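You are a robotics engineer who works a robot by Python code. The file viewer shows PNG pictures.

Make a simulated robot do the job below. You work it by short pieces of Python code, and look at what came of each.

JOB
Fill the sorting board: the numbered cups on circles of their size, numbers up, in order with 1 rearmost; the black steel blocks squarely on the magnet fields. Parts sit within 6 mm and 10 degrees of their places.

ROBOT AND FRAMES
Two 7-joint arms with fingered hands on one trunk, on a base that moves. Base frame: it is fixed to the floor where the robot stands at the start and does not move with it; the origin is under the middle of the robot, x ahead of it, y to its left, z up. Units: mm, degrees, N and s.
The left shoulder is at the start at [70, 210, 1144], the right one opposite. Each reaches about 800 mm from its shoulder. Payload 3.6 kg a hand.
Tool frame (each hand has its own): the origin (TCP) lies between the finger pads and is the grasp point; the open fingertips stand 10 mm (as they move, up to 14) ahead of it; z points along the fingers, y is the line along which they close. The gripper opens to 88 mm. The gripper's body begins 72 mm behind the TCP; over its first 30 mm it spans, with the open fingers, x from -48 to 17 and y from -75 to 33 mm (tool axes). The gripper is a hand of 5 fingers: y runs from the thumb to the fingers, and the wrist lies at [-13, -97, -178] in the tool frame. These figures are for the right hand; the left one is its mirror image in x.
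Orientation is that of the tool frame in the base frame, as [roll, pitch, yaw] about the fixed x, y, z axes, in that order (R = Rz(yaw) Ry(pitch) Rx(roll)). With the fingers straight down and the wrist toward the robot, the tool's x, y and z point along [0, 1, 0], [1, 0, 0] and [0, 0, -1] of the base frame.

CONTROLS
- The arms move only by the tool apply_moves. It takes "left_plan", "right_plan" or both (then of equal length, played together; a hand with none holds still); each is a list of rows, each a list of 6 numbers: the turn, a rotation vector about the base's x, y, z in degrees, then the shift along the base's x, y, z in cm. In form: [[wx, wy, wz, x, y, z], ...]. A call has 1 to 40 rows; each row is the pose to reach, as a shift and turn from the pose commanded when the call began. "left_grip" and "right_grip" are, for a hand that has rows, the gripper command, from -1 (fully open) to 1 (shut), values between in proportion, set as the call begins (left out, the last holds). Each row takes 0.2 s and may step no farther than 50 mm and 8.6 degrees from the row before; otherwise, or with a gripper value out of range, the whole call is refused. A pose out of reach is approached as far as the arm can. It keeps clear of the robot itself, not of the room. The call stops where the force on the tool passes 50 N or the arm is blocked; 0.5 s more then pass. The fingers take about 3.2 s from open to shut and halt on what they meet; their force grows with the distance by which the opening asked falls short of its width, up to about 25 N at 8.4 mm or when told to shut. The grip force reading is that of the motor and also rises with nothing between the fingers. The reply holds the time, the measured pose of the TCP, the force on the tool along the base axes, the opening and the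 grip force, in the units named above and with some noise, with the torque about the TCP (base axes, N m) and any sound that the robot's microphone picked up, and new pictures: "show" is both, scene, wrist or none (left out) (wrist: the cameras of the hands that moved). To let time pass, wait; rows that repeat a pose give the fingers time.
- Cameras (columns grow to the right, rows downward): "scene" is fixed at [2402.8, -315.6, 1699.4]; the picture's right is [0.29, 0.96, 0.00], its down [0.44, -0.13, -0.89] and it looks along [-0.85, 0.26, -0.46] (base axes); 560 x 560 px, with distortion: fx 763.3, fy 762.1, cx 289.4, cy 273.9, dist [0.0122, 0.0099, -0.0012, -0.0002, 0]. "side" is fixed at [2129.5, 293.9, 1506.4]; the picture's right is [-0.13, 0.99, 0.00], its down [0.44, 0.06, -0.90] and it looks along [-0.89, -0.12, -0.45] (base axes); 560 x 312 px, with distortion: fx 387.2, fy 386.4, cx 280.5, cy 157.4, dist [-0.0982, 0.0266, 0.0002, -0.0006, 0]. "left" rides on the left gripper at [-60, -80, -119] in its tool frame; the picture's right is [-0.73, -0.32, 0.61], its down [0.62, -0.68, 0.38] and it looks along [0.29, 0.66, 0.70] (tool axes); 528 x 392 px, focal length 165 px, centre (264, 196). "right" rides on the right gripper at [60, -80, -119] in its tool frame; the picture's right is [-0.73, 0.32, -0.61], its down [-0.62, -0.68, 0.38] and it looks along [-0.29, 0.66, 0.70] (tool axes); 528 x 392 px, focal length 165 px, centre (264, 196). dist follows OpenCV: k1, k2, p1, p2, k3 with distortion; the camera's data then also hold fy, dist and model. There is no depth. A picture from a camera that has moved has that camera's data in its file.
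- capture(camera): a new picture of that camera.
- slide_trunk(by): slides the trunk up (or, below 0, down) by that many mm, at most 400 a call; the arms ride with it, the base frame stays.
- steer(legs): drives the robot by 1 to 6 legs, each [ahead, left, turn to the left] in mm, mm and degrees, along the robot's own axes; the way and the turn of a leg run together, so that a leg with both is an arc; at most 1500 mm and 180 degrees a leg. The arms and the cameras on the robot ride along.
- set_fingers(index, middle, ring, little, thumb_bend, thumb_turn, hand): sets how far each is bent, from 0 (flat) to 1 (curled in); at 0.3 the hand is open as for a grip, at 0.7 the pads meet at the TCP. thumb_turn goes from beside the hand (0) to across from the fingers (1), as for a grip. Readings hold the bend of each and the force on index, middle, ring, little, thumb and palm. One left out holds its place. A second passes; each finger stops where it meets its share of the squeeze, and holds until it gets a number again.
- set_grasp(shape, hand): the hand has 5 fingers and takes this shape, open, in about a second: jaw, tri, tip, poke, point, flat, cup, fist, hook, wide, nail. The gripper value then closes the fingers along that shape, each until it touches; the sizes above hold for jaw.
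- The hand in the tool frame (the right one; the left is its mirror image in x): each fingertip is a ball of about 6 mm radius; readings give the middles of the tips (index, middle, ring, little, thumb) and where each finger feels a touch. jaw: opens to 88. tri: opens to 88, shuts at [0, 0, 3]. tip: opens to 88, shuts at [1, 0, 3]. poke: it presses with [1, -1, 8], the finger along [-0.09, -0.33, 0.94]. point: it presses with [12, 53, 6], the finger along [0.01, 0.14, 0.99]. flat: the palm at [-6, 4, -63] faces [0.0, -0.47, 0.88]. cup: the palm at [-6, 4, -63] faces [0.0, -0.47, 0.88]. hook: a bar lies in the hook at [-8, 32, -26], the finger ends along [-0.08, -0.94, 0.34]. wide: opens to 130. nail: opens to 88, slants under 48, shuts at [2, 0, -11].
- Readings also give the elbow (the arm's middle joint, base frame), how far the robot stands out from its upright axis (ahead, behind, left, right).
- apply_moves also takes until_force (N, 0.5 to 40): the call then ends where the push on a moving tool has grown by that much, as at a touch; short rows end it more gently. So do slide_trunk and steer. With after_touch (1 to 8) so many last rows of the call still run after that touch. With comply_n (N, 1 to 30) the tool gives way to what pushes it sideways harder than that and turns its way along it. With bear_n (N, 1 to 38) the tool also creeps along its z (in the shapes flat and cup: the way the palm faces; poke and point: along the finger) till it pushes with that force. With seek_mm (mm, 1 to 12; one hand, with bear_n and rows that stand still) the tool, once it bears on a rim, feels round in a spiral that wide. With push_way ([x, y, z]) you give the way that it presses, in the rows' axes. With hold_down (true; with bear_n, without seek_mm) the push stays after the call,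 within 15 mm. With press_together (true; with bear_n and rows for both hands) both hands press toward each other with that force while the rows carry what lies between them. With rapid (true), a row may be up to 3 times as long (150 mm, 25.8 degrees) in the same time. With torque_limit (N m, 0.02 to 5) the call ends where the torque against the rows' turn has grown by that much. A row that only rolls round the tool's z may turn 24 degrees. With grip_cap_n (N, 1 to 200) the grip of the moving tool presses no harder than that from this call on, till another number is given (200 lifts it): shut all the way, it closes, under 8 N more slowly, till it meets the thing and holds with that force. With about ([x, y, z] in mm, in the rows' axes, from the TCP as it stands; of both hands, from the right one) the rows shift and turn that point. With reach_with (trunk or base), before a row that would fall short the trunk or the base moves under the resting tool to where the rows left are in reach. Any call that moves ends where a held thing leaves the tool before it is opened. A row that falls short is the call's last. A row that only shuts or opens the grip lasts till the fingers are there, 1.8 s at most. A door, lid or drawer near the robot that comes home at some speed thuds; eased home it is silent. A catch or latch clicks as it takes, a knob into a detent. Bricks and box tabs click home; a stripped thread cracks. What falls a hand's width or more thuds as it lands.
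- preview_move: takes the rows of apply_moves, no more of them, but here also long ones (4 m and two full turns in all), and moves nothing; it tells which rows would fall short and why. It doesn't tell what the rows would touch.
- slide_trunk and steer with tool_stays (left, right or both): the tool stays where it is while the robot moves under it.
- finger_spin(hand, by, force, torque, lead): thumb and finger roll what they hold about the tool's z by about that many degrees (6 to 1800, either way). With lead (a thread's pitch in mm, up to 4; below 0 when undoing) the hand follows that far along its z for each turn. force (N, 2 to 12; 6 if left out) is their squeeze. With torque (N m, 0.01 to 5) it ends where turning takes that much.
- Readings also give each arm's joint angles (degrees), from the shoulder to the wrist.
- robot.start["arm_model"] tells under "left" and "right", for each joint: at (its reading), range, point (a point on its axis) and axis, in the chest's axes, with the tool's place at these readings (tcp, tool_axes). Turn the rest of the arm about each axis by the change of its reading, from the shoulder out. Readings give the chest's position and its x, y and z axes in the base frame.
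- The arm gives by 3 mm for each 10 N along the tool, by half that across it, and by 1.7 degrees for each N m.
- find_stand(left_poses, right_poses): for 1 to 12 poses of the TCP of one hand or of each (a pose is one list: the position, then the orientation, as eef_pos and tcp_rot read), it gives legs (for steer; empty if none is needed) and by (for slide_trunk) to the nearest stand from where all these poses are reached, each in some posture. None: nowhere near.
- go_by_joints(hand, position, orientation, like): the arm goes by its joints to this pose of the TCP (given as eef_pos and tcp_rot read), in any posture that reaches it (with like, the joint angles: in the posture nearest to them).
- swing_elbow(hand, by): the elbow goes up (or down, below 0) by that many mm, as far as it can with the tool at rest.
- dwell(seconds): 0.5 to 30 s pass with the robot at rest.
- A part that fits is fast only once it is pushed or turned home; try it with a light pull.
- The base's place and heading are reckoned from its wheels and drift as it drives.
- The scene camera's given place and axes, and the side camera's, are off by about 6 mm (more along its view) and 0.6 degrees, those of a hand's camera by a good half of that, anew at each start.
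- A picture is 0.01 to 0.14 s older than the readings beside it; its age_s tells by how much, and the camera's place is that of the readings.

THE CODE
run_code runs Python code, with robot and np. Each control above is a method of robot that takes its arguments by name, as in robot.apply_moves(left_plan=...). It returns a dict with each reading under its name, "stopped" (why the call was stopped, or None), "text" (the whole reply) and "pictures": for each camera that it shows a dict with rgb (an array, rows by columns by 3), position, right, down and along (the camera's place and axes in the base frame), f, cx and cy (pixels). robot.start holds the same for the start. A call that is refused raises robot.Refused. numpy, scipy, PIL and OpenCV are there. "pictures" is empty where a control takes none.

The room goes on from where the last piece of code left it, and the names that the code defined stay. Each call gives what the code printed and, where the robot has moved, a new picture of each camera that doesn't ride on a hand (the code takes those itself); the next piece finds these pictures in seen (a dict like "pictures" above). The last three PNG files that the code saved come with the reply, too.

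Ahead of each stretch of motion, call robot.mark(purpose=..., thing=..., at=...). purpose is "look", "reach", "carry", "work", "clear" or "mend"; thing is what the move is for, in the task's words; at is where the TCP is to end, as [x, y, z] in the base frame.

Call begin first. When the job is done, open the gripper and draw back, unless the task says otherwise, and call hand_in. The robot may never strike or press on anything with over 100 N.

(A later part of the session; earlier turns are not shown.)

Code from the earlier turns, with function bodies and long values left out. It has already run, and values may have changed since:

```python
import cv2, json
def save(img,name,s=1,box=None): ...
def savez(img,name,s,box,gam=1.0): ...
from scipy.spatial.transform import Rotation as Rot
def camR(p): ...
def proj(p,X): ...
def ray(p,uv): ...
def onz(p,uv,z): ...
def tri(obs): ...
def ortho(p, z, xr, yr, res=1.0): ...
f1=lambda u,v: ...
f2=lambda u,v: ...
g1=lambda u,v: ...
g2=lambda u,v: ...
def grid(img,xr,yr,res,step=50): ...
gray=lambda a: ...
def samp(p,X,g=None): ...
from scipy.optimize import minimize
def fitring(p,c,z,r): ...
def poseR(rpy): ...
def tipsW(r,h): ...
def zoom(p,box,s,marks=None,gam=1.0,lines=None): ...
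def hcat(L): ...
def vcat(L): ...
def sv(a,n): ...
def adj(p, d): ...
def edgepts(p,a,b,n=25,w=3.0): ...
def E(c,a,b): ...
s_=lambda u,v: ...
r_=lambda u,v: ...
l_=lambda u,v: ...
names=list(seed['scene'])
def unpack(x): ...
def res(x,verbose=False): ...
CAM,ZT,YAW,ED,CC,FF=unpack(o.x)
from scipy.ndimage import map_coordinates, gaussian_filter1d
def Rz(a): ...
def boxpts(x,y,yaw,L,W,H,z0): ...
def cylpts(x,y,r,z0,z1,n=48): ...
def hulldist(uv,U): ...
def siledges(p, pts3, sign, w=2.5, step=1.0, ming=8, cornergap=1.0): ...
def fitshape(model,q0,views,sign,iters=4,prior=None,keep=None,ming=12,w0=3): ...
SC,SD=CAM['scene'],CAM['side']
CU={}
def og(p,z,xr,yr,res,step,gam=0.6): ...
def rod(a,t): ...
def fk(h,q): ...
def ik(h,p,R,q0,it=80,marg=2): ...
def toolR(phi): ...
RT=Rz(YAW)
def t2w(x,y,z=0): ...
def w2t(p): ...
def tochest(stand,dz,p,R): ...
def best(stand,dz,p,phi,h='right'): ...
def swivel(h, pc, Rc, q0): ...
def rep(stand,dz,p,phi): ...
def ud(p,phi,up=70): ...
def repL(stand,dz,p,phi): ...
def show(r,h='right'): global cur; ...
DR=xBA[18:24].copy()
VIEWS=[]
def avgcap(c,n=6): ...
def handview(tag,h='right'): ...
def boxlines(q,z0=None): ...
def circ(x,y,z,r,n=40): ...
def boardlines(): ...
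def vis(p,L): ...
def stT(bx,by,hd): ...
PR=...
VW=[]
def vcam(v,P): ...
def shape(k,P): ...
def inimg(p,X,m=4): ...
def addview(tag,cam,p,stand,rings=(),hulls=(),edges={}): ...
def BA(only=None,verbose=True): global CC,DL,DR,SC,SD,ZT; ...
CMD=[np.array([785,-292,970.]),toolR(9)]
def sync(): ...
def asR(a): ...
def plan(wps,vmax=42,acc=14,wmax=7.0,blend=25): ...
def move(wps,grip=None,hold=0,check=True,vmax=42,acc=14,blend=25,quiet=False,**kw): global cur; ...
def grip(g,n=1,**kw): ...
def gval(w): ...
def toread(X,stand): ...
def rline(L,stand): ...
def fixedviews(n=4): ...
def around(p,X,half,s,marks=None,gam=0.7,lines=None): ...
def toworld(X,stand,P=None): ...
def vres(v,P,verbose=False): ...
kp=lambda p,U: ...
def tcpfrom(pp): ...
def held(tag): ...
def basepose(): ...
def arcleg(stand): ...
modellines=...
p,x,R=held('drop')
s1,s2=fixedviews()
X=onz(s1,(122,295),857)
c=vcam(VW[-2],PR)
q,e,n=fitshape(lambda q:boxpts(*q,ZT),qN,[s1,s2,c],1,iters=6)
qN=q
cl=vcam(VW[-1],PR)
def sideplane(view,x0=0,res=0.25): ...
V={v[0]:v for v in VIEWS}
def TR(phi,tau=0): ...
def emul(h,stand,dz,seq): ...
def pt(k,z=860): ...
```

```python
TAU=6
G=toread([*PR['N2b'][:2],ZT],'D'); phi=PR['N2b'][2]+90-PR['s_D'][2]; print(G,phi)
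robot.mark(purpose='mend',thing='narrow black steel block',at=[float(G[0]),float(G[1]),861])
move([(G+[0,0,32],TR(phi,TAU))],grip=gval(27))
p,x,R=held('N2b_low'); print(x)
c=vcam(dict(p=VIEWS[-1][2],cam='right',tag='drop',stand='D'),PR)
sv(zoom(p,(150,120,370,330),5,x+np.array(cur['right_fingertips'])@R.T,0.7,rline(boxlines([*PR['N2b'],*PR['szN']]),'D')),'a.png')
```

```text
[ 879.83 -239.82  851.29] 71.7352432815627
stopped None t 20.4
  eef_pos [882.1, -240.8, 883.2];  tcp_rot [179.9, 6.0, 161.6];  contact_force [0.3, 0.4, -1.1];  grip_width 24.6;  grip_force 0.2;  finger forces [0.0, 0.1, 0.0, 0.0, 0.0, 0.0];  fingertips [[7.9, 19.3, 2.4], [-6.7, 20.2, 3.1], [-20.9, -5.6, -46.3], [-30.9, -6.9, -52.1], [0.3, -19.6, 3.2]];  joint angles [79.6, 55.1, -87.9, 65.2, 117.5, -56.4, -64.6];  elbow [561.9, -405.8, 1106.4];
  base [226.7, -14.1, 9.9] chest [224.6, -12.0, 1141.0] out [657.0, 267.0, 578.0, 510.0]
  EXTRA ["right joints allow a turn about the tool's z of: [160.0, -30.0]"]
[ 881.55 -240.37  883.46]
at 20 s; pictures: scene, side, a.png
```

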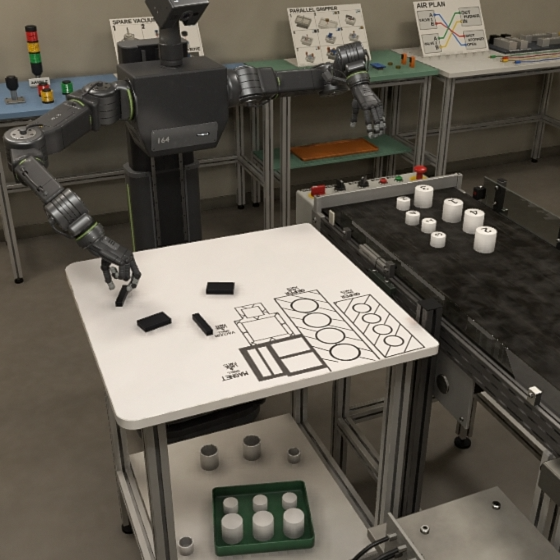

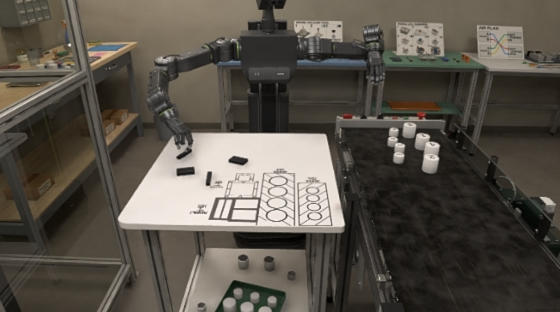

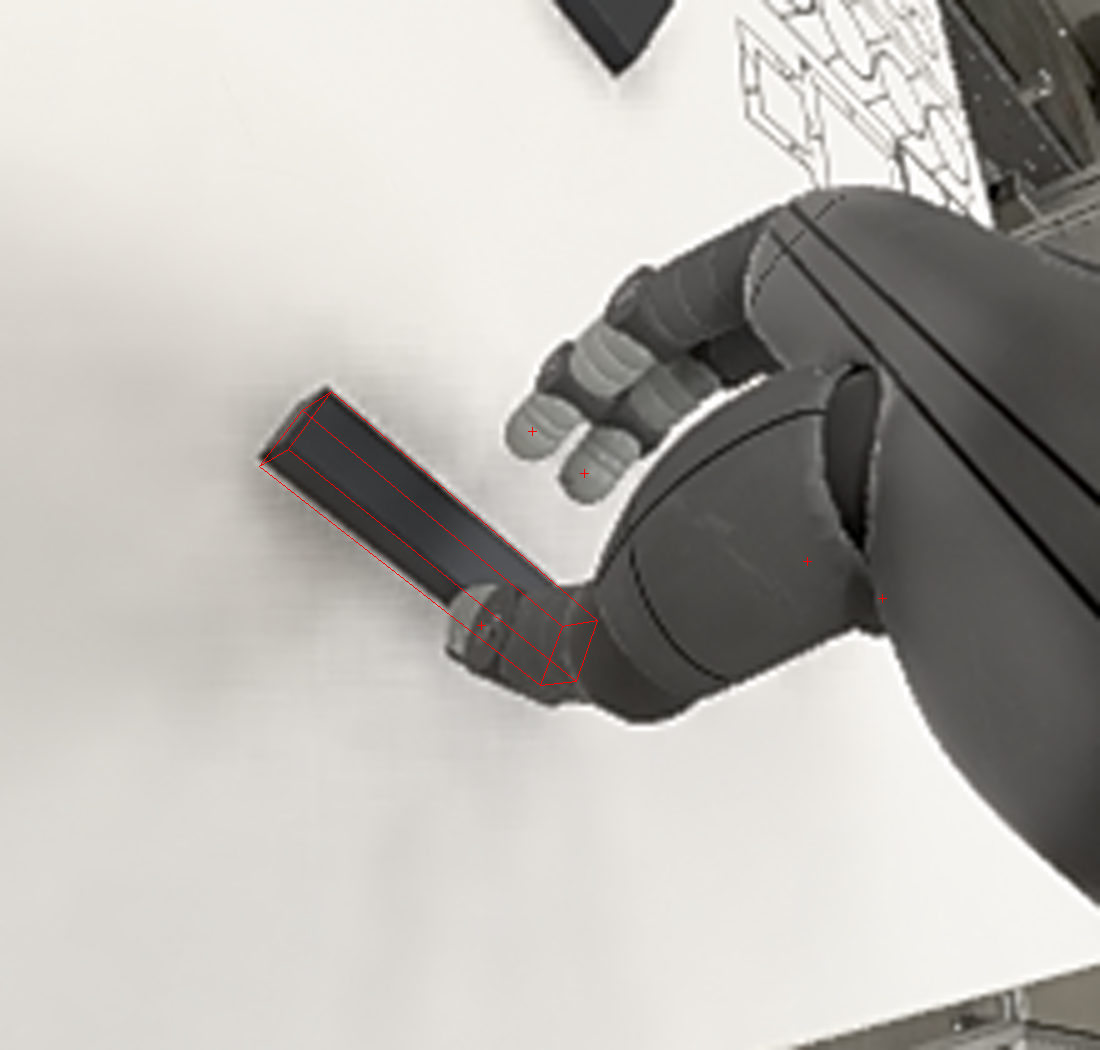

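```python
def handmask(view,grow=2):
    tag,h,pp,rr=view; p=adj(pp,DR); x,R=tcpfrom(pp); t=np.array(rr['right_fingertips']); m=np.zeros((392,528),np.uint8)
    def blob(c,r): return proj(p,x+(c+r*np.array([[i,j,k] for i in(-1,0,1) for j in(-1,0,1) for k in(-1,0,1) if (i,j,k)!=(0,0,0)])/np.array([np.linalg.norm([i,j,k]) for i in(-1,0,1) for j in(-1,0,1) for k in(-1,0,1) if (i,j,k)!=(0,0,0)])[:,None])@R.T)
    def fill(*L): cv2.fillConvexPoly(m,cv2.convexHull(np.vstack(L).round().astype(np.int32)),1)
    ip=np.array([0,np.interp(t[4][1],[-50.5,-41,-14,-7],[-43.5,-40,-20.4,-15]),-14])
    fill(blob(t[4],8.5),blob(ip,10)); fill(blob(ip,10),[(268,236),(280,266),(290,255)]); fill([(266,238),(273,220),(290,201),(318,190),(330,250),(282,267),(266,260)])
    for i in (0,1): fill(blob(t[i],6.5),blob(t[i]+[0,np.interp(t[i][1],[6,50],[14,5]),-11],7),[(276,168),(305,158),(312,200),(285,200)])
    fill([(298,170),(315,155),(340,158),(430,190),(430,330),(378,300),(322,248)]); fill([(372,290),(385,235),(425,188),(528,150),(528,392),(400,392)])
    return cv2.dilate(m,np.ones((2*grow+1,2*grow+1),np.uint8))
def unm(U,m): 
    if len(U)==0: return np.zeros(0,bool)
    return m[np.clip(U[:,1].astype(int),0,391),np.clip(U[:,0].astype(int),0,527)]==0
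def addhand(view,stand,hulls,rings=None,extra=None):
    m=handmask(view); tag=view[0]; PR.setdefault('v_'+tag,np.zeros(6)); PR.setdefault('s_'+stand,np.zeros(3))
    c=vcam(dict(p=view[2],cam='right',tag=tag,stand=stand),PR)
    for X in (extra or []):
        if ((X-c['position'])@camR(c)[2]>10).all():
            e=np.zeros_like(m); cv2.fillConvexPoly(e,cv2.convexHull(proj(c,X).round().astype(np.int32)),1); m|=cv2.dilate(e,np.ones((7,7),np.uint8))
    rs=[]
    for k in (names if rings is None else rings):
        X=circ(*PR[k],ZT,29.5 if k[0]=='C' else 19.3)
        if inimg(c,X,2).all() and unm(proj(c,X),m).all(): rs.append(k)
    hs=[k for k in hulls if inimg(c,shape(k,PR)[0]).any() and ((shape(k,PR)[0]-c['position'])@camR(c)[2]>10).all()]
    v=addview(tag,'right',view[2],stand,rings=rs,hulls=hs)
    for k in hs: v['hulls'][k]=v['hulls'][k][unm(v['hulls'][k],m)]
    v['mask']=m; return v
v=addhand(VIEWS[-1],'D',['N2b','W1'],rings=['C1']); v['edges']['near']=edgepts(vcam(v,PR),t2w(ED['near'],-150,ZT),t2w(ED['near'],150,ZT),w=3)
vd=[w for w in VW if w['tag']=='drop'][0]; vd['hulls']['N2b']=siledges(vcam(vd,PR),shape('N2b',PR)[0],1,ming=15,cornergap=2)
VW[0]['hulls']['N2b']=siledges(s1,shape('N2b',PR)[0],1,ming=15,cornergap=2); VW[1]['hulls']['N2b']=siledges(s2,shape('N2b',PR)[0],1,ming=15,cornergap=2)
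BA()
c=vcam(v,PR); a=dict(c); a['rgb']=c['rgb']*(1-0.5*v['mask'][...,None]*np.array([1,0,1]))
sv(zoom(a,(0,0,528,392),2.5,None,0.7,vis(c,modellines(['N2b','W1']))),'a.png')
G=toread([*PR['N2b'][:2],ZT],'D'); print(G,x)
```

```text
scene0 {'C1': 0.09, 'C2': 0.05, 'C3': 0.07, 'C4': 0.04, 'c1': 0.12, 'c2': 0.05, 'c3': 0.08, 'c4': 0.11, 'Wf': 0.09, 'Wn': 0.13, 'Nl': 0.22, 'Nr': 0.17, 'W1': 0.14, 'W2': 0.07, 'N1': 0.07, 'N2': 0.08, 'N2b': 0.13, 'near': -0.25, 'left': -0.28, 'right': 0.76}
   tips [-0.18  0.17 -0.34 -1.39]
side0 {'C1': 0.01, 'C2': 0.02, 'C3': 0.07, 'C4': 0.07, 'c1': 0.12, 'c2': 0.08, 'c3': 0.07, 'c4': 0.05, 'Wf': 0.07, 'Wn': 0.18, 'W1': 0.09, 'W2': 0.07, 'N1': 0.05, 'N2': 0.18, 'N2b': 0.07, 'near': -0.0, 'left': 0.03, 'right': 0.08}
   tips [ 0.21  0.07  0.16 -0.03]
left0 {'C1': 0.06, 'C2': 0.12, 'C3': 0.04, 'C4': 0.09, 'c1': 0.25, 'c2': 0.09, 'c3': 0.18, 'c4': 0.19, 'W1': 0.03, 'N1': 0.05, 'near': -0.02, 'left': 0.13}
right0 {'C1': 0.08, 'C2': 0.05, 'C3': 0.07, 'C4': 0.18, 'c1': 0.06, 'c2': 0.04, 'c3': 0.1, 'c4': 0.05, 'W1': 0.09, 'N1': 0.15, 'near': -0.01, 'left': 0.07}
N2hover {'C4': 0.14, 'W1': 0.09, 'W2': 0.08, 'N1': 0.07, 'N2': 0.06, 'Wn': 0.08, 'near': 0.15, 'right': 0.14, 'far': 0.0}
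A0l {'C1': 0.07, 'C2': 0.1, 'C3': 0.15, 'C4': 0.16, 'c1': 0.13, 'c2': 0.04, 'c3': 0.19, 'c4': 0.09, 'W1': 0.07, 'N1': 0.06, 'near': 0.21, 'left': 0.27}
N2low {'W1': 0.09, 'W2': 0.07, 'N1': 0.11, 'N2': 0.07}
   tips [ 0.04  0.87  0.21 -1.03]
N2down {'W1': 0.08, 'W2': 0.07, 'N1': 0.07, 'N2': 0.09}
drop {'C1': 0.08, 'C2': 0.01, 'C3': 0.03, 'C4': 0.01, 'W1': 0.12, 'N1': 0.07, 'Wn': 0.08, 'Wf': 0.14, 'N2b': 0.08, 'right': -0.35, 'far': -0.05}
drop_l {'C1': 0.11, 'C2': 0.03, 'C3': 0.07, 'C4': 0.1, 'c1': 0.04, 'c2': 0.06, 'c3': 0.03, 'c4': 0.02, 'near': 0.07, 'left': 0.05}
N2b_low {'C1': 0.16, 'N2b': 0.08, 'W1': 0.09, 'near': 0.19}
c_scene [-0.66  0.16 -0.19  4.05 -0.7   4.92] +- [0.05 0.08 0.05 3.05 1.65 2.64]
c_side [-0.18  0.18  0.16 -1.76  9.01  1.23] +- [0.07 0.09 0.06 2.62 1.79 2.37]
c_left [ 0.44 -0.28 -0.48 -0.66  1.65  4.1 ] +- [0.09 0.07 0.08 1.02 1.03 1.25]
c_right [-0.14  0.14 -0.32  3.1   1.    0.83] +- [0.07 0.06 0.07 0.43 0.54 0.57]
bias [0.25 0.17 0.48 0.25] +- [0.05 0.04 0.05 0.05]
tab [ 850.81    5.9   632.84 1283.6   228.84 -419.28] +- [0.47 0.1  0.66 1.67 1.23 1.44]
szW [61.54 37.65 11.73] +- [0.24 0.19 0.16]
szN [77.91 14.89 11.58] +- [0.37 0.14 0.21]
C1 [1026.46  144.08] +- [0.83 0.84]
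C2 [1092.09  150.3 ] +- [0.9  0.93]
C3 [1158.09  156.84] +- [0.98 1.03]
C4 [1222.75  164.73] +- [1.05 1.12]
c1 [1072.72  260.38] +- [0.99 0.98]
c2 [1118.4   264.08] +- [1.02 1.03]
c3 [1166.44  269.15] +- [1.07 1.11]
c4 [1212.76  274.03] +- [1.12 1.17]
Wf [1232.04   71.75   67.02   45.93] +- [1.05 1.1  0.5  0.54]
Wn [1174.68   66.54   67.42   45.95] +- [0.98 1.02 0.5  0.55]
Nl [1207.9    14.6    95.04   16.51] +- [1.18 1.04 1.27 0.44]
Nr [1209.54   -8.     95.2    15.98] +- [1.21 1.04 1.35 0.42]
W1 [908.49 -18.55  71.93] +- [0.71 0.65 0.24]
W2 [1011.77 -182.57  110.95] +- [0.91 0.79 0.52]
N1 [1049.94  -87.43   12.14] +- [0.9  0.81 0.22]
N2 [ 787.18 -294.8     8.49] +- [0.87 0.68 0.18]
s_A0 [-0.18  0.69  0.08] +- [0.65 0.85 0.07]
s_D [-0.77  0.6   0.44] +- [0.67 0.96 0.07]
N2b [ 880.03 -234.51  -17.89] +- [0.85 0.69 0.21]
[ 878.99 -238.77  850.81] [ 881.55 -240.37  883.46]
at 20 s; pictures: a.png
```

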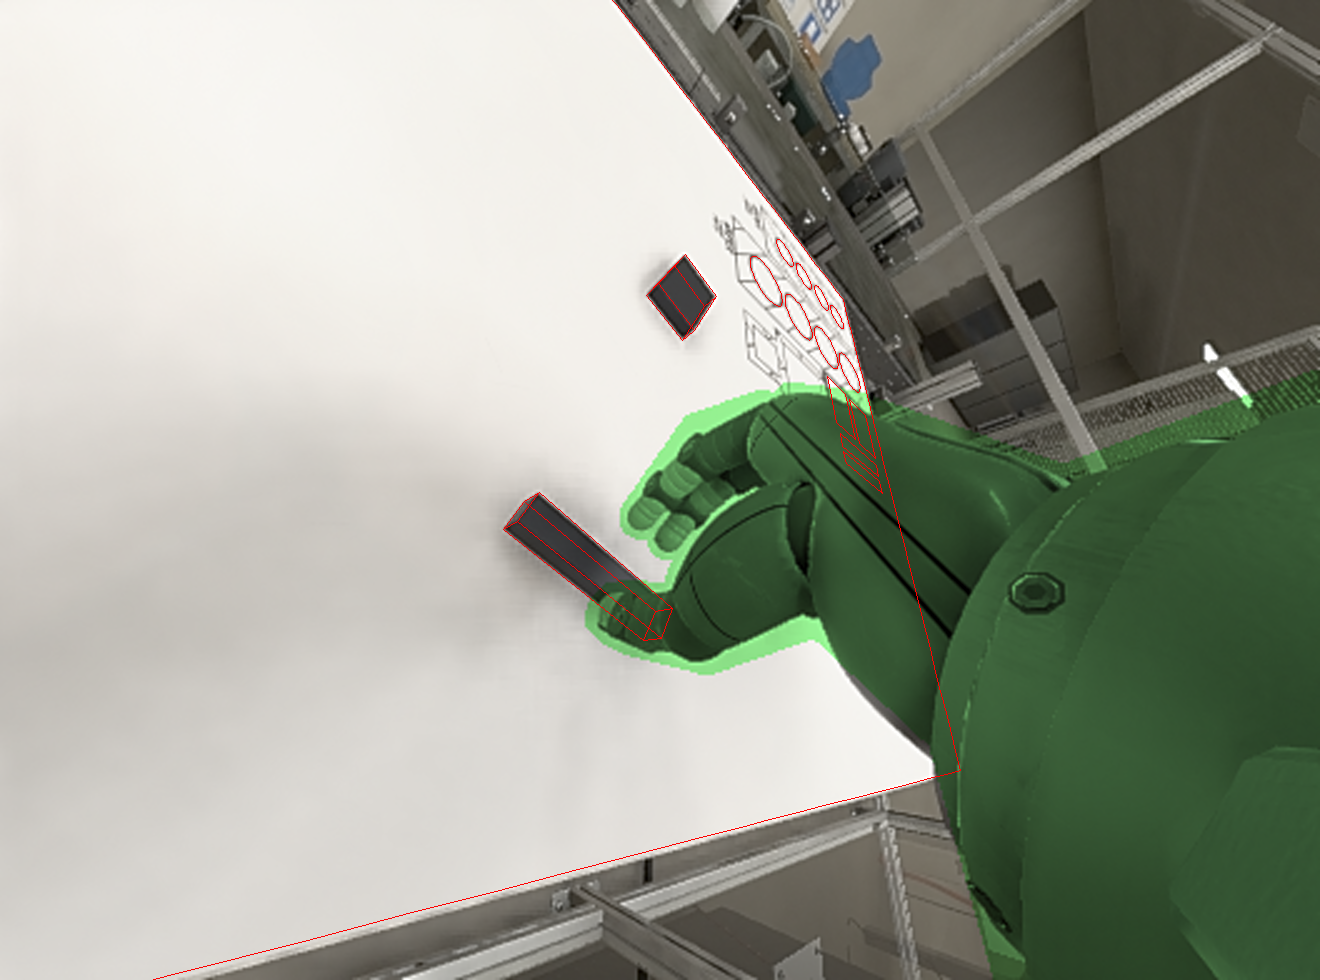

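```python
def descend(dxy,dzs,drot=0,**kw):
    n=len(dzs); rows=[[0,0,float(drot*min(1,(i+1)/3)),float(dxy[0]/10*min(1,(i+1)/3)),float(dxy[1]/10*min(1,(i+1)/3)),float(-z/10)] for i,z in enumerate(dzs)]
    r=robot.apply_moves(right_plan=rows,**kw); show(r)
    if r['stopped']: sync()
    else: CMD[0]=CMD[0]+[dxy[0],dxy[1],-dzs[-1]]; CMD[1]=Rz(drot)@CMD[1]
    return r
d=G+[0.4,0,0]-x
r=descend(d,x[2]-np.array([878.5,873.5,868.5,864.5,862,860.5,859.3,858.2,857.1,856,855]),until_force=2.5)
p,x,R=held('N2b_down'); print(x)
sv(zoom(p,(150,120,370,330),5,x+np.array(cur['right_fingertips'])@R.T,0.7,rline(boxlines([*PR['N2b'],*PR['szN']]),'D')),'a.png')
```

```text
stopped stopped in row 8 (right hand): the force on the tool changed by as much as was asked; the commanded pose now lies on the row's line, as far along as the tool got t 22.6
  eef_pos [878.4, -238.4, 860.2];  tcp_rot [179.9, 6.0, 161.5];  contact_force [0.1, 0.5, 0.3];  grip_width 24.7;  grip_force 0.0;  finger forces [0.2, 0.1, 0.0, 0.0, 0.0, 0.0];  fingertips [[7.9, 19.3, 2.4], [-6.7, 20.2, 3.1], [-20.9, -5.6, -46.3], [-30.9, -6.9, -52.1], [0.3, -19.6, 3.2]];  joint angles [76.7, 54.7, -87.3, 65.1, 117.3, -54.2, -65.7];  elbow [562.4, -402.2, 1095.6];
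  base [226.7, -14.1, 9.9] chest [224.6, -11.9, 1140.9] out [655.0, 267.0, 578.0, 508.0]
  EXTRA ["right joints allow a turn about the tool's z of: [30.0, -30.0]", "stopped in row 8 (right hand): the force on the tool changed by as much as was asked; the commanded pose now lies on the row's line, as far along as the tool got"]
[ 878.35 -237.86  861.52]
at 23 s; pictures: scene, side, a.png
```

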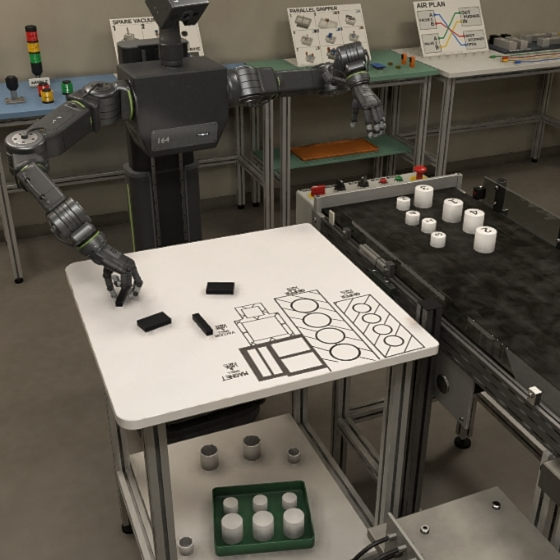

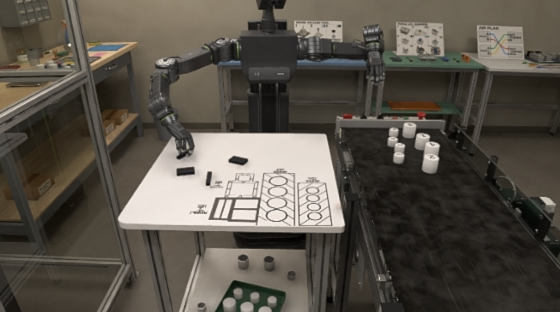

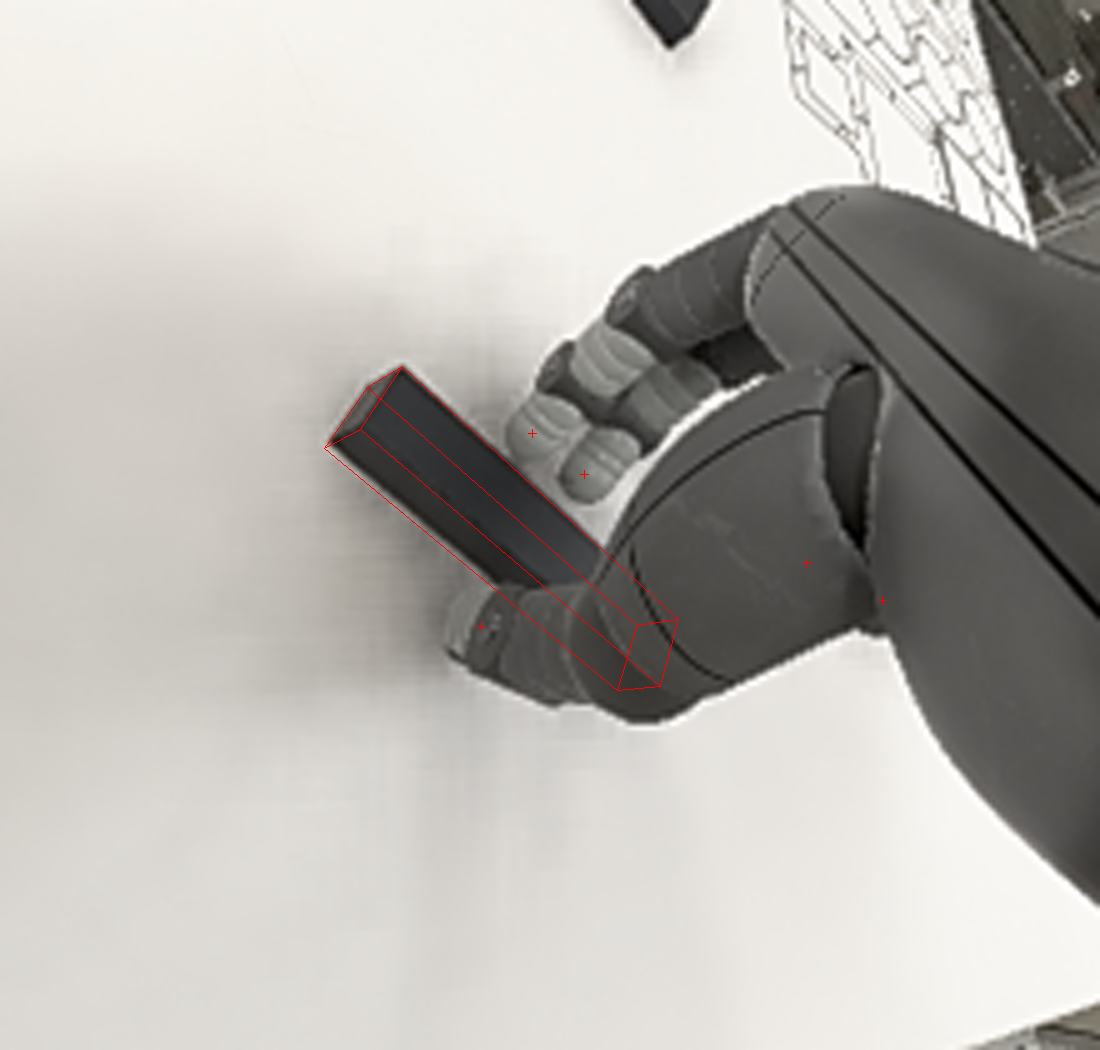

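```python
CMD[0]=(x+CMD[0])/2; CMD[1]=TR(phi,TAU)
grip(1,1,grip_cap_n=15)
p,x,R=held('N2b_grip'); print(x)
sv(zoom(p,(150,120,370,330),5,x+np.array(cur['right_fingertips'])@R.T,0.7,rline(boxlines([*PR['N2b'],*PR['szN']]),'D')),'a.png')
```

```text
stopped None t 24.3
  eef_pos [878.5, -238.3, 860.3];  tcp_rot [179.9, 6.0, 161.5];  contact_force [0.5, 0.8, -0.4];  grip_width 10.7;  grip_force 14.9;  finger forces [6.6, 7.7, 0.0, 0.0, 14.2, 0.1];  fingertips [[7.0, 12.3, 3.2], [-7.1, 12.6, 2.8], [-20.5, -5.5, -51.4], [-30.6, -6.8, -57.2], [-0.2, -9.7, 2.0]];  joint angles [76.7, 54.7, -87.3, 65.1, 117.3, -54.2, -65.7];  elbow [562.4, -402.2, 1095.6];
  base [226.7, -14.1, 9.9] chest [224.6, -11.9, 1141.0] out [655.0, 267.0, 578.0, 508.0]
  EXTRA ['left_mean force: [0.06, -0.02, -0.02]', 'right_mean force: [-0.04, 0.03, 0.03]', 'right_touch: [[7.3, 8.8, 3.3], [-7.0, 8.0, 2.6], -, -, [-0.6, -6.2, 1.5]]', "right joints allow a turn about the tool's z of: [30.0, -30.0]"]
[ 878.49 -237.86  861.56]
at 24 s; pictures: scene, side, a.png
```

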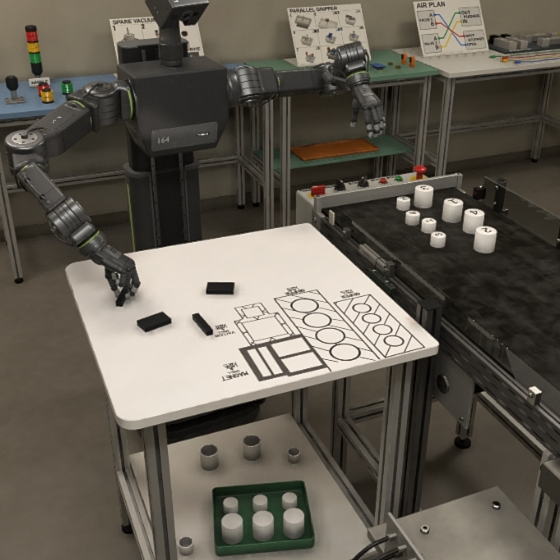

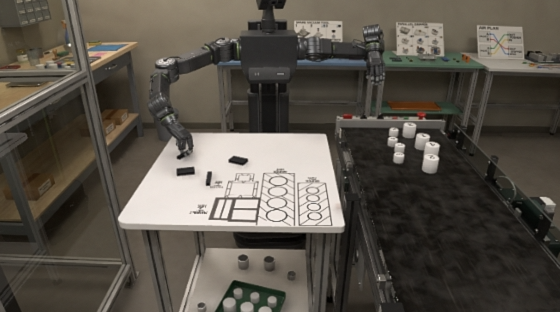

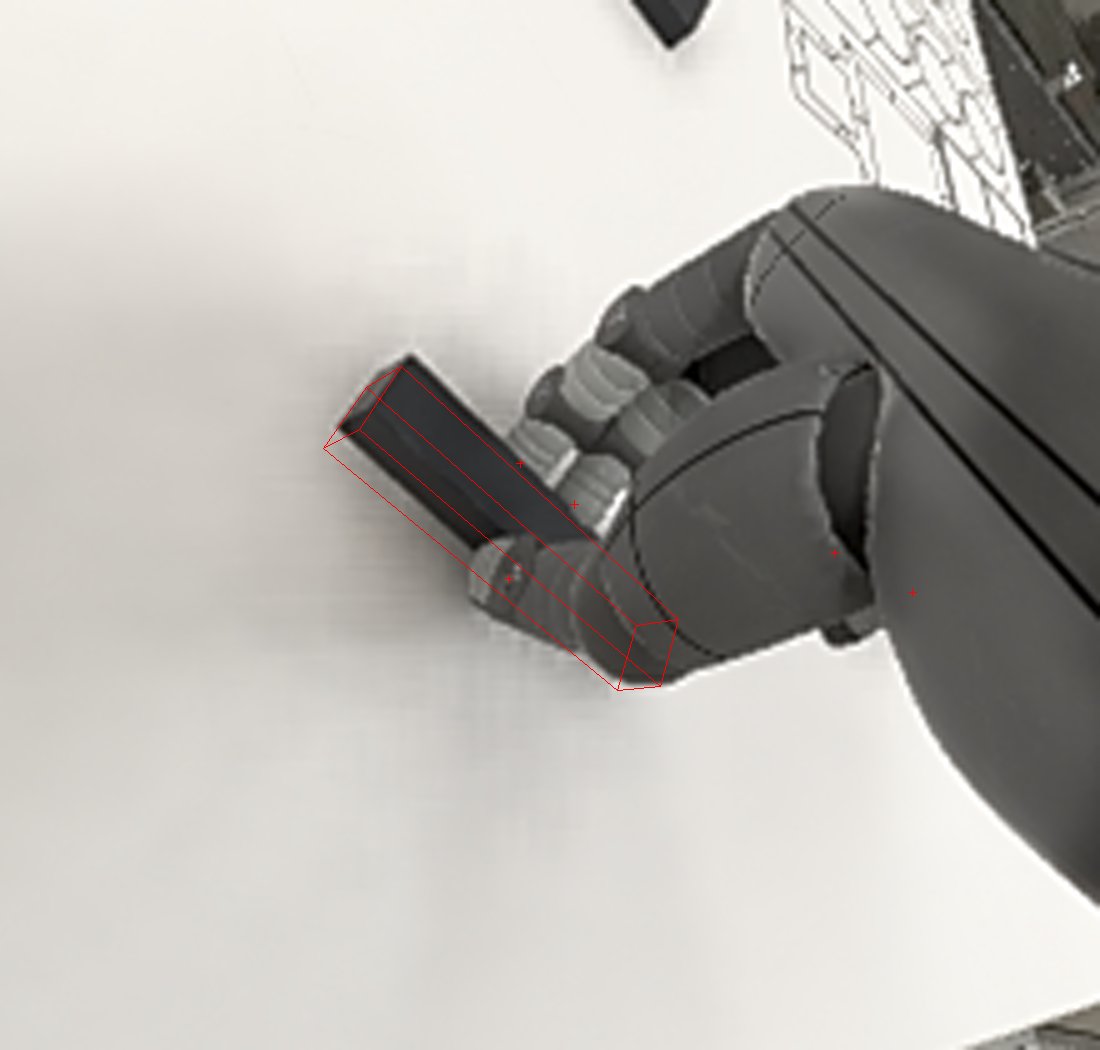

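```python
robot.mark(purpose='carry',thing='narrow black steel block',at=[1209,-8,861])
move([(CMD[0]+[0,0,30],CMD[1])],vmax=10,acc=5)
p,x,R=held('N2b_lift'); im1=zoom(p,(190,160,310,270),5,x+np.array(cur['right_fingertips'])@R.T,0.7)
SA=stT(400,-220,64); print(SA,arcleg(SA))
if min(cur['right_finger forces'][:2])>4:
    show(robot.steer(legs=[arcleg(SA)])); print(basepose(),w2t(basepose()))
    p,x,R=held('A_arr2'); CMD[0],CMD[1]=x,R; sync()
    sv(hcat([im1,zoom(p,(190,160,310,270),5,x+np.array(cur['right_fingertips'])@R.T,0.7)]),'a.png')
    sv(zoom(p,(0,0,528,392),2.5,None,1,vis(p,modellines(['W1','W2','N1'])+[circ(q[0],q[1],q[4],q[2]) for q in CU.values()])),'b.png')
```

```text
stopped None t 25.7
  eef_pos [879.5, -238.6, 889.6];  tcp_rot [179.9, 6.0, 161.5];  contact_force [0.4, 1.0, -1.9];  grip_width 10.6;  grip_force 15.1;  finger forces [6.2, 7.7, 0.0, 0.0, 13.9, 0.0];  fingertips [[7.0, 12.3, 3.2], [-7.1, 12.6, 2.8], [-20.4, -3.6, -53.9], [-31.3, -4.1, -59.1], [-0.2, -9.7, 2.0]];  joint angles [79.6, 55.8, -86.4, 66.8, 115.9, -57.1, -62.9];  elbow [561.4, -407.3, 1106.4];
  base [226.7, -14.1, 9.9] chest [224.8, -12.0, 1141.0] out [655.0, 267.0, 578.0, 511.0]
  EXTRA ['right_touch: [[6.6, 9.0, 3.0], [-6.9, 9.3, 3.6], -, -, [-0.1, -6.2, 1.9]]', "right joints allow a turn about the tool's z of: [160.0, -30.0]"]
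(np.float64(420.48964609439355), np.float64(-177.73141964045521), np.float64(69.89811764168209)) [47.97120374160911, -265.7317917520943, 59.83105841339413]
stopped None t 29.1
  eef_pos [956.2, 265.6, 891.1];  tcp_rot [179.9, 6.0, -139.7];  contact_force [-0.3, 0.4, -0.9];  grip_width 10.7;  grip_force 15.4;  finger forces [6.3, 7.6, 0.0, 0.0, 14.0, 0.1];  fingertips [[7.0, 12.3, 3.2], [-7.6, 11.9, 3.1], [-22.1, -4.3, -55.3], [-31.3, -4.1, -59.1], [-0.2, -9.7, 2.0]];  joint angles [79.6, 55.9, -86.4, 67.0, 115.9, -57.2, -62.8];  elbow [934.6, -92.9, 1108.6];
  base [421.9, -176.9, 69.1] chest [423.4, -174.9, 1141.3] out [655.0, 267.0, 578.0, 512.0]
  EXTRA ['right_touch: [[7.7, 9.5, 3.6], [-8.5, 8.2, 2.8], -, -, [0.0, -6.8, 1.2]]']
[ 422.49 -177.3    68.85] [ 402.03 -219.78   68.85]
at 29 s; pictures: scene, side, a.png, b.png
```

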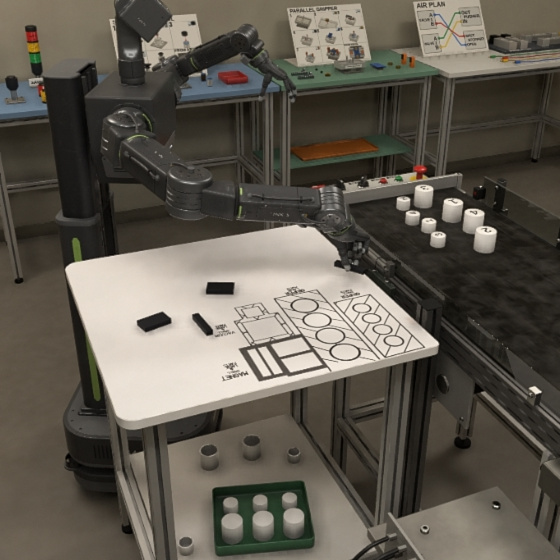

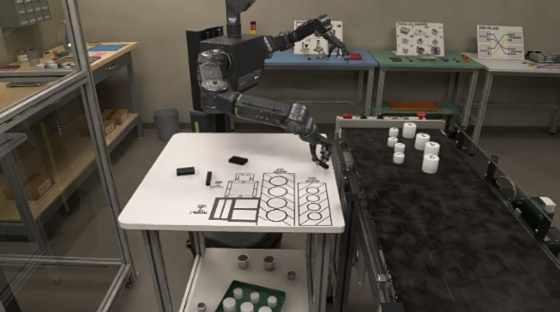

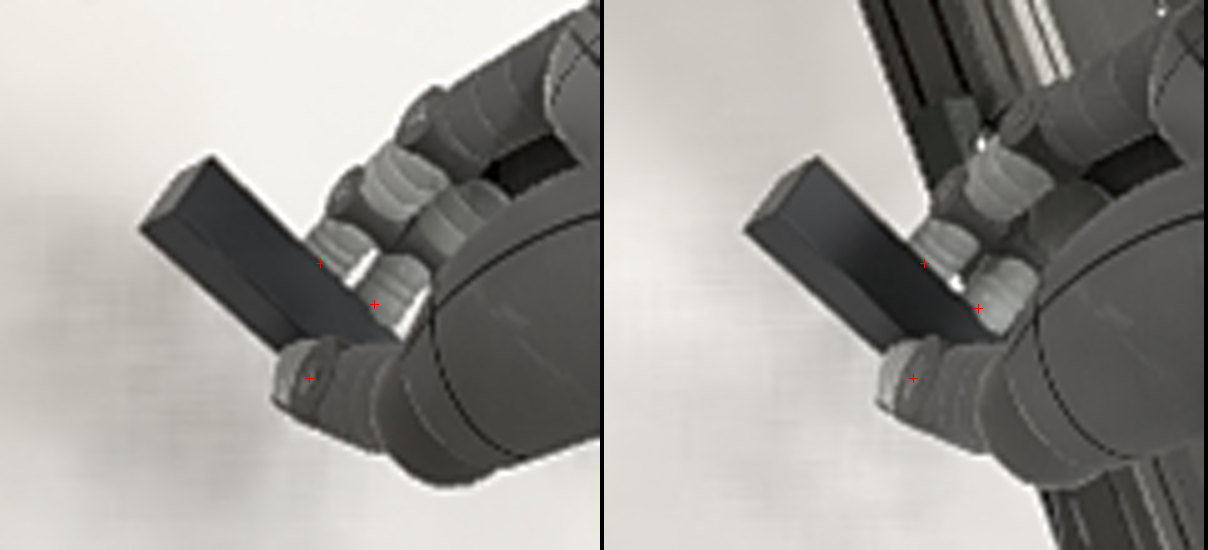

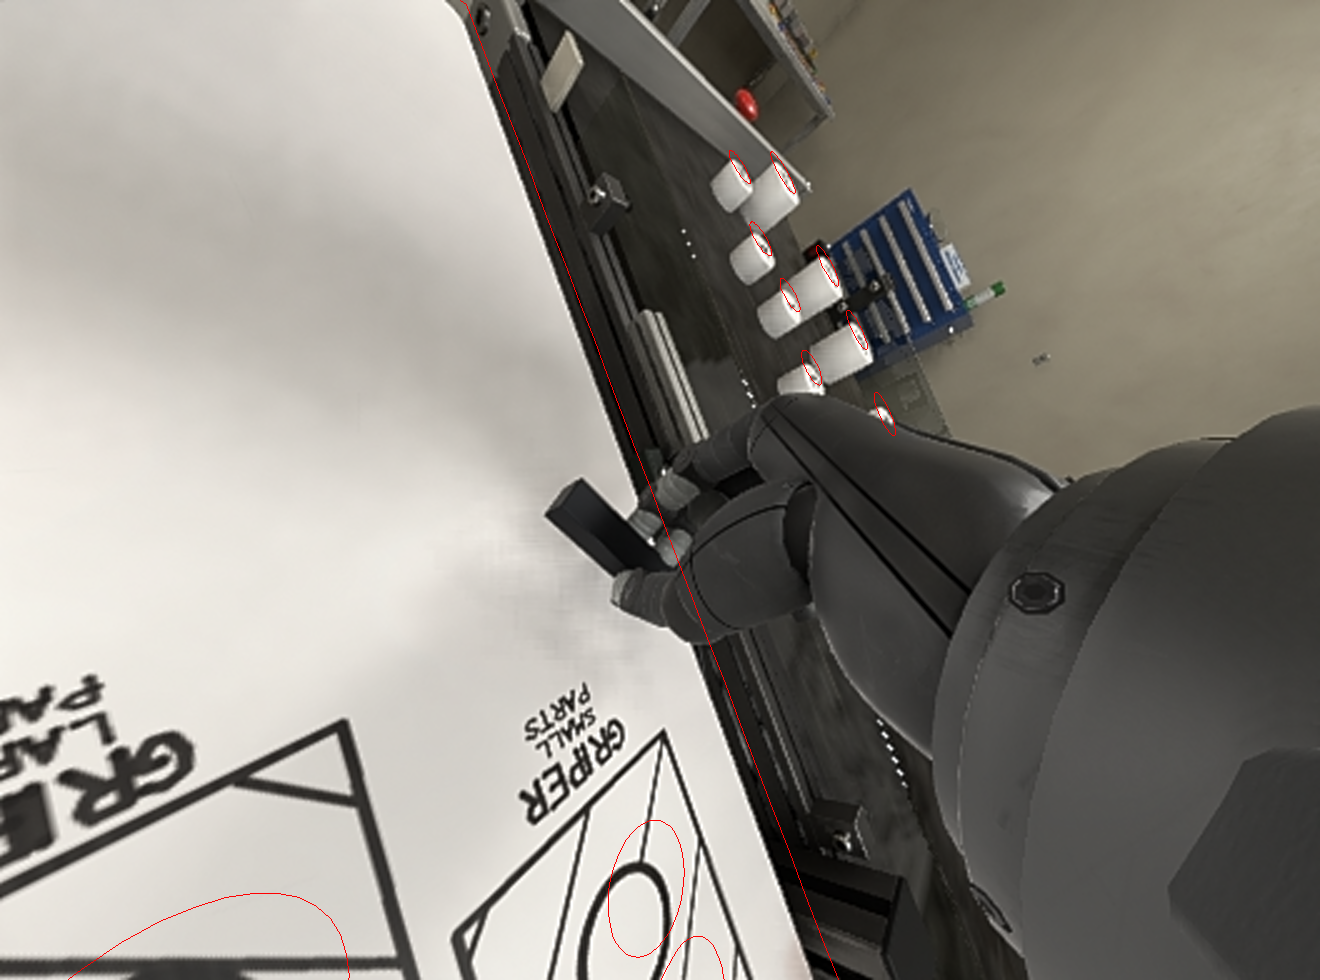

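```python
TXR,TYR=(560,1340),(-400,400)
TEMP=gray(ortho(SC,ZT,TXR,TYR,1.0))
def dark(g,k): return np.clip(1-g/np.maximum(cv2.morphologyEx(g,cv2.MORPH_CLOSE,np.ones((k,k),np.uint8)),30),0,1)
TD=dark(TEMP,25)
def locate(view,stand,extra=[],rng=30,s0=None):
    p=adj(view[2],DR); m=handmask(view,3)
    for X in extra:
        e=np.zeros_like(m); cv2.fillConvexPoly(e,cv2.convexHull(proj(p,X).round().astype(np.int32)),1); m|=cv2.dilate(e,np.ones((9,9),np.uint8))
    g=gray(ortho(p,ZT,TXR,TYR,1.0)); q=dict(p); q['rgb']=np.repeat(255.*(1-m)[...,None],3,2); ok=gray(ortho(q,ZT,TXR,TYR,1.0))>250
    xs=np.arange(TXR[1],TXR[0],-1.)-.5; ys=np.arange(TYR[1],TYR[0],-1.)-.5; Y,X=np.meshgrid(ys,xs); W=np.stack([X,Y,0*X],-1); Wt=W@RT
    ok&=(Wt[...,0]>900)&(Wt[...,0]<1262)&(Wt[...,1]<205)&(Wt[...,1]>-175)
    D=dark(np.where(ok,g,np.median(g[ok])).astype(np.float32),25)
    P0=W[ok][::2]; c=np.array([400,0,0.]); cen=P0.mean(0)
    def score(s,Dv,T):
        Q=(P0-cen)@Rz(s[2]).T+cen+[s[0],s[1],0]; t=map_coordinates(T,[TXR[1]-.5-Q[:,0],TYR[1]-.5-Q[:,1]],order=1); return -np.corrcoef(t,Dv)[0,1]
    Dv=cv2.GaussianBlur(D,(0,0),3.3)[ok][::2]; T=cv2.GaussianBlur(TD,(0,0),3)
    b=min(((score([a,b_,0],Dv,T),a,b_) for a in range(-rng,rng+1,4) for b_ in range(-rng,rng+1,4))); s=np.array([b[1],b[2],0.])
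    for sg in (3,0.8):
        Dv=cv2.GaussianBlur(D,(0,0),np.hypot(sg,1.2))[ok][::2]; T=cv2.GaussianBlur(TD,(0,0),sg)
        o=minimize(score,s,args=(Dv,T),method='Nelder-Mead',options={'initial_simplex':np.vstack([s,s+np.diag([1.5,1.5,.7])]),'xatol':.02}); s=o.x
    t=(c-cen)@Rz(s[2]).T+cen+[s[0],s[1],0]-c; PR['s_'+stand]=np.array([t[0],t[1],s[2]]); print('local shift',s,'ncc',-o.fun,'stand',PR['s_'+stand])
x,R=tcpfrom(VIEWS[-1][2]); ph=np.degrees(np.arctan2(R[1,1],R[0,1]))
locate(VIEWS[-1],'A',[boxpts(x[0],x[1],ph+90,80,17,13,x[2]-11)])
PR['v_A_arr2']=np.zeros(6); c=vcam(dict(p=VIEWS[-1][2],cam='right',tag='A_arr2',stand='A'),PR)
sv(zoom(c,(0,0,528,392),2.5,None,0.7,vis(c,modellines(['W1','W2','N1'])+[circ(q[0],q[1],q[4],q[2]) for q in CU.values()])),'b.png')
```

```text
local shift [-8.25 12.01  1.  ] ncc 0.9505009926999419 stand [-4.17  1.71  1.  ]
at 29 s; pictures: b.png
```

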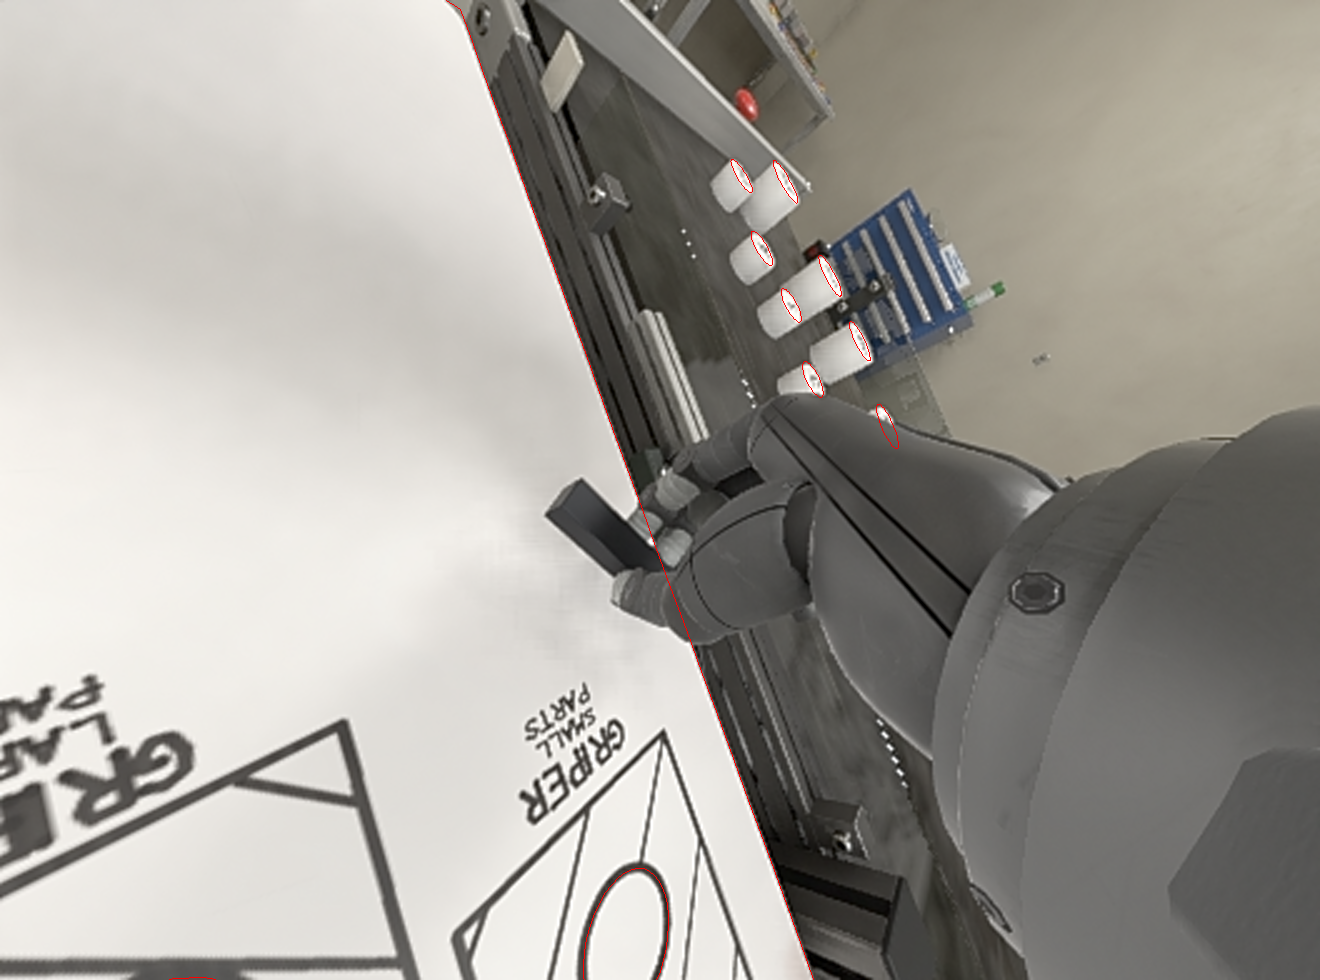

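```python
def fitheld(view,sz,yaw0,zb,free=False):
    # block pose in the reading frame, its underside at zb
    p=adj(view[2],DR); x,R=tcpfrom(view[2]); m=handmask(view,1); b=PR['bias'][3]*1.0
    q,e,n=fitshape(lambda q:boxpts(q[0],q[1],q[2],sz[0]-2*b,sz[1]-2*b,sz[2]-b,zb),[x[0]+R[0,1],x[1]+R[1,1],yaw0],[p],1,keep=lambda p,U:unm(U,m),w0=3,iters=5,prior=lambda q:np.array([(q[0]-x[0])/10,(q[1]-x[1])/10,(q[2]-yaw0)/10]))
    return q,e,n
def phiof(R): return np.degrees(np.arctan2(R[1,1],R[0,1]))
V={v[0]:v for v in VIEWS}
xg,Rg=tcpfrom(V['N2b_grip'][2]); HG=xg[2]-ZT
for t in ['N2b_grip','N2b_lift','A_arr2']:
    x,R=tcpfrom(V[t][2]); q,e,n=fitheld(V[t],PR['szN'],phiof(R)-90,x[2]-HG); off=toolR(phiof(R)).T@(np.r_[q[:2],x[2]]-x); print(t,off,q[2]+90-phiof(R),e,n)
    if t=='N2b_lift': OFFB=off; DY=q[2]+90-phiof(R)
def placepose(k,stand,yaw_rel,off,dy,shift=(0,0)):
    phi=YAW+yaw_rel-PR['s_'+stand][2]-dy
    return toread(np.array([*PR[k][:2],ZT])+t2w(*shift),stand)-toolR(phi)@off,phi
G,phi=placepose('Nr','A',90,OFFB,DY); print(G,phi,HG)
move([(G+[0,0,HG+28],TR(phi,TAU)),(G+[0,0,HG+9],TR(phi,TAU))],vmax=36,acc=10)
p,x,R=held('Nr_low'); print(x)
def closeview(stand,blocks=[],extra=[],box=(110,90,400,340),s=4,name='a.png'):
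    p=adj(VIEWS[-1][2],DR); sv(zoom(p,box,s,None,0.8,vis(p,rline(modellines(blocks),stand)+extra)),name)
q,e,n=fitheld(VIEWS[-1],PR['szN'],phiof(R)-90,x[2]-HG); print(q,e,n)
closeview('A',['N1'],boxlines([*q,*PR['szN']],x[2]-HG))
```

```text
N2b_grip [-0.5   2.07  0.  ] -1.881034142199269 0.0066986176157231014 [76]
N2b_lift [-0.74  2.08  0.  ] -1.4759858593893824 0.09538248889303169 [75]
A_arr2 [-1.03  1.88  0.  ] -1.81273909610195 0.06431463734016915 [75]
[1212.91  -26.05  850.81] 96.37489052917468 10.742267667131614
stopped None t 33.4
  eef_pos [1212.0, -25.4, 870.6];  tcp_rot [179.8, 5.9, -173.8];  contact_force [-0.7, -0.4, -1.5];  grip_width 11.1;  grip_force 15.2;  finger forces [6.0, 8.6, 0.0, 0.0, 14.6, 0.0];  fingertips [[7.0, 12.3, 3.2], [-8.8, 11.6, 3.0], [-22.1, -4.3, -55.3], [-31.3, -4.1, -59.1], [-0.6, -11.5, 1.4]];  joint angles [67.7, 80.2, -85.0, 39.2, 138.5, -62.4, -85.6];  elbow [950.6, -224.1, 1110.9];
  base [421.9, -176.9, 69.0] chest [425.4, -177.0, 1140.4] out [473.0, 267.0, 577.0, 777.0]
  EXTRA ['right_touch: [[6.9, 8.1, 2.8], [-8.8, 7.6, 1.8], -, -, [-1.2, -6.8, 2.0]]', "right joints allow a turn about the tool's z of: [30.0, -10.0]"]
[1212.28  -24.76  871.49]
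[1213.56  -23.14    6.13] 0.09735415888810195 [74]
at 33 s; pictures: scene, side, a.png
```

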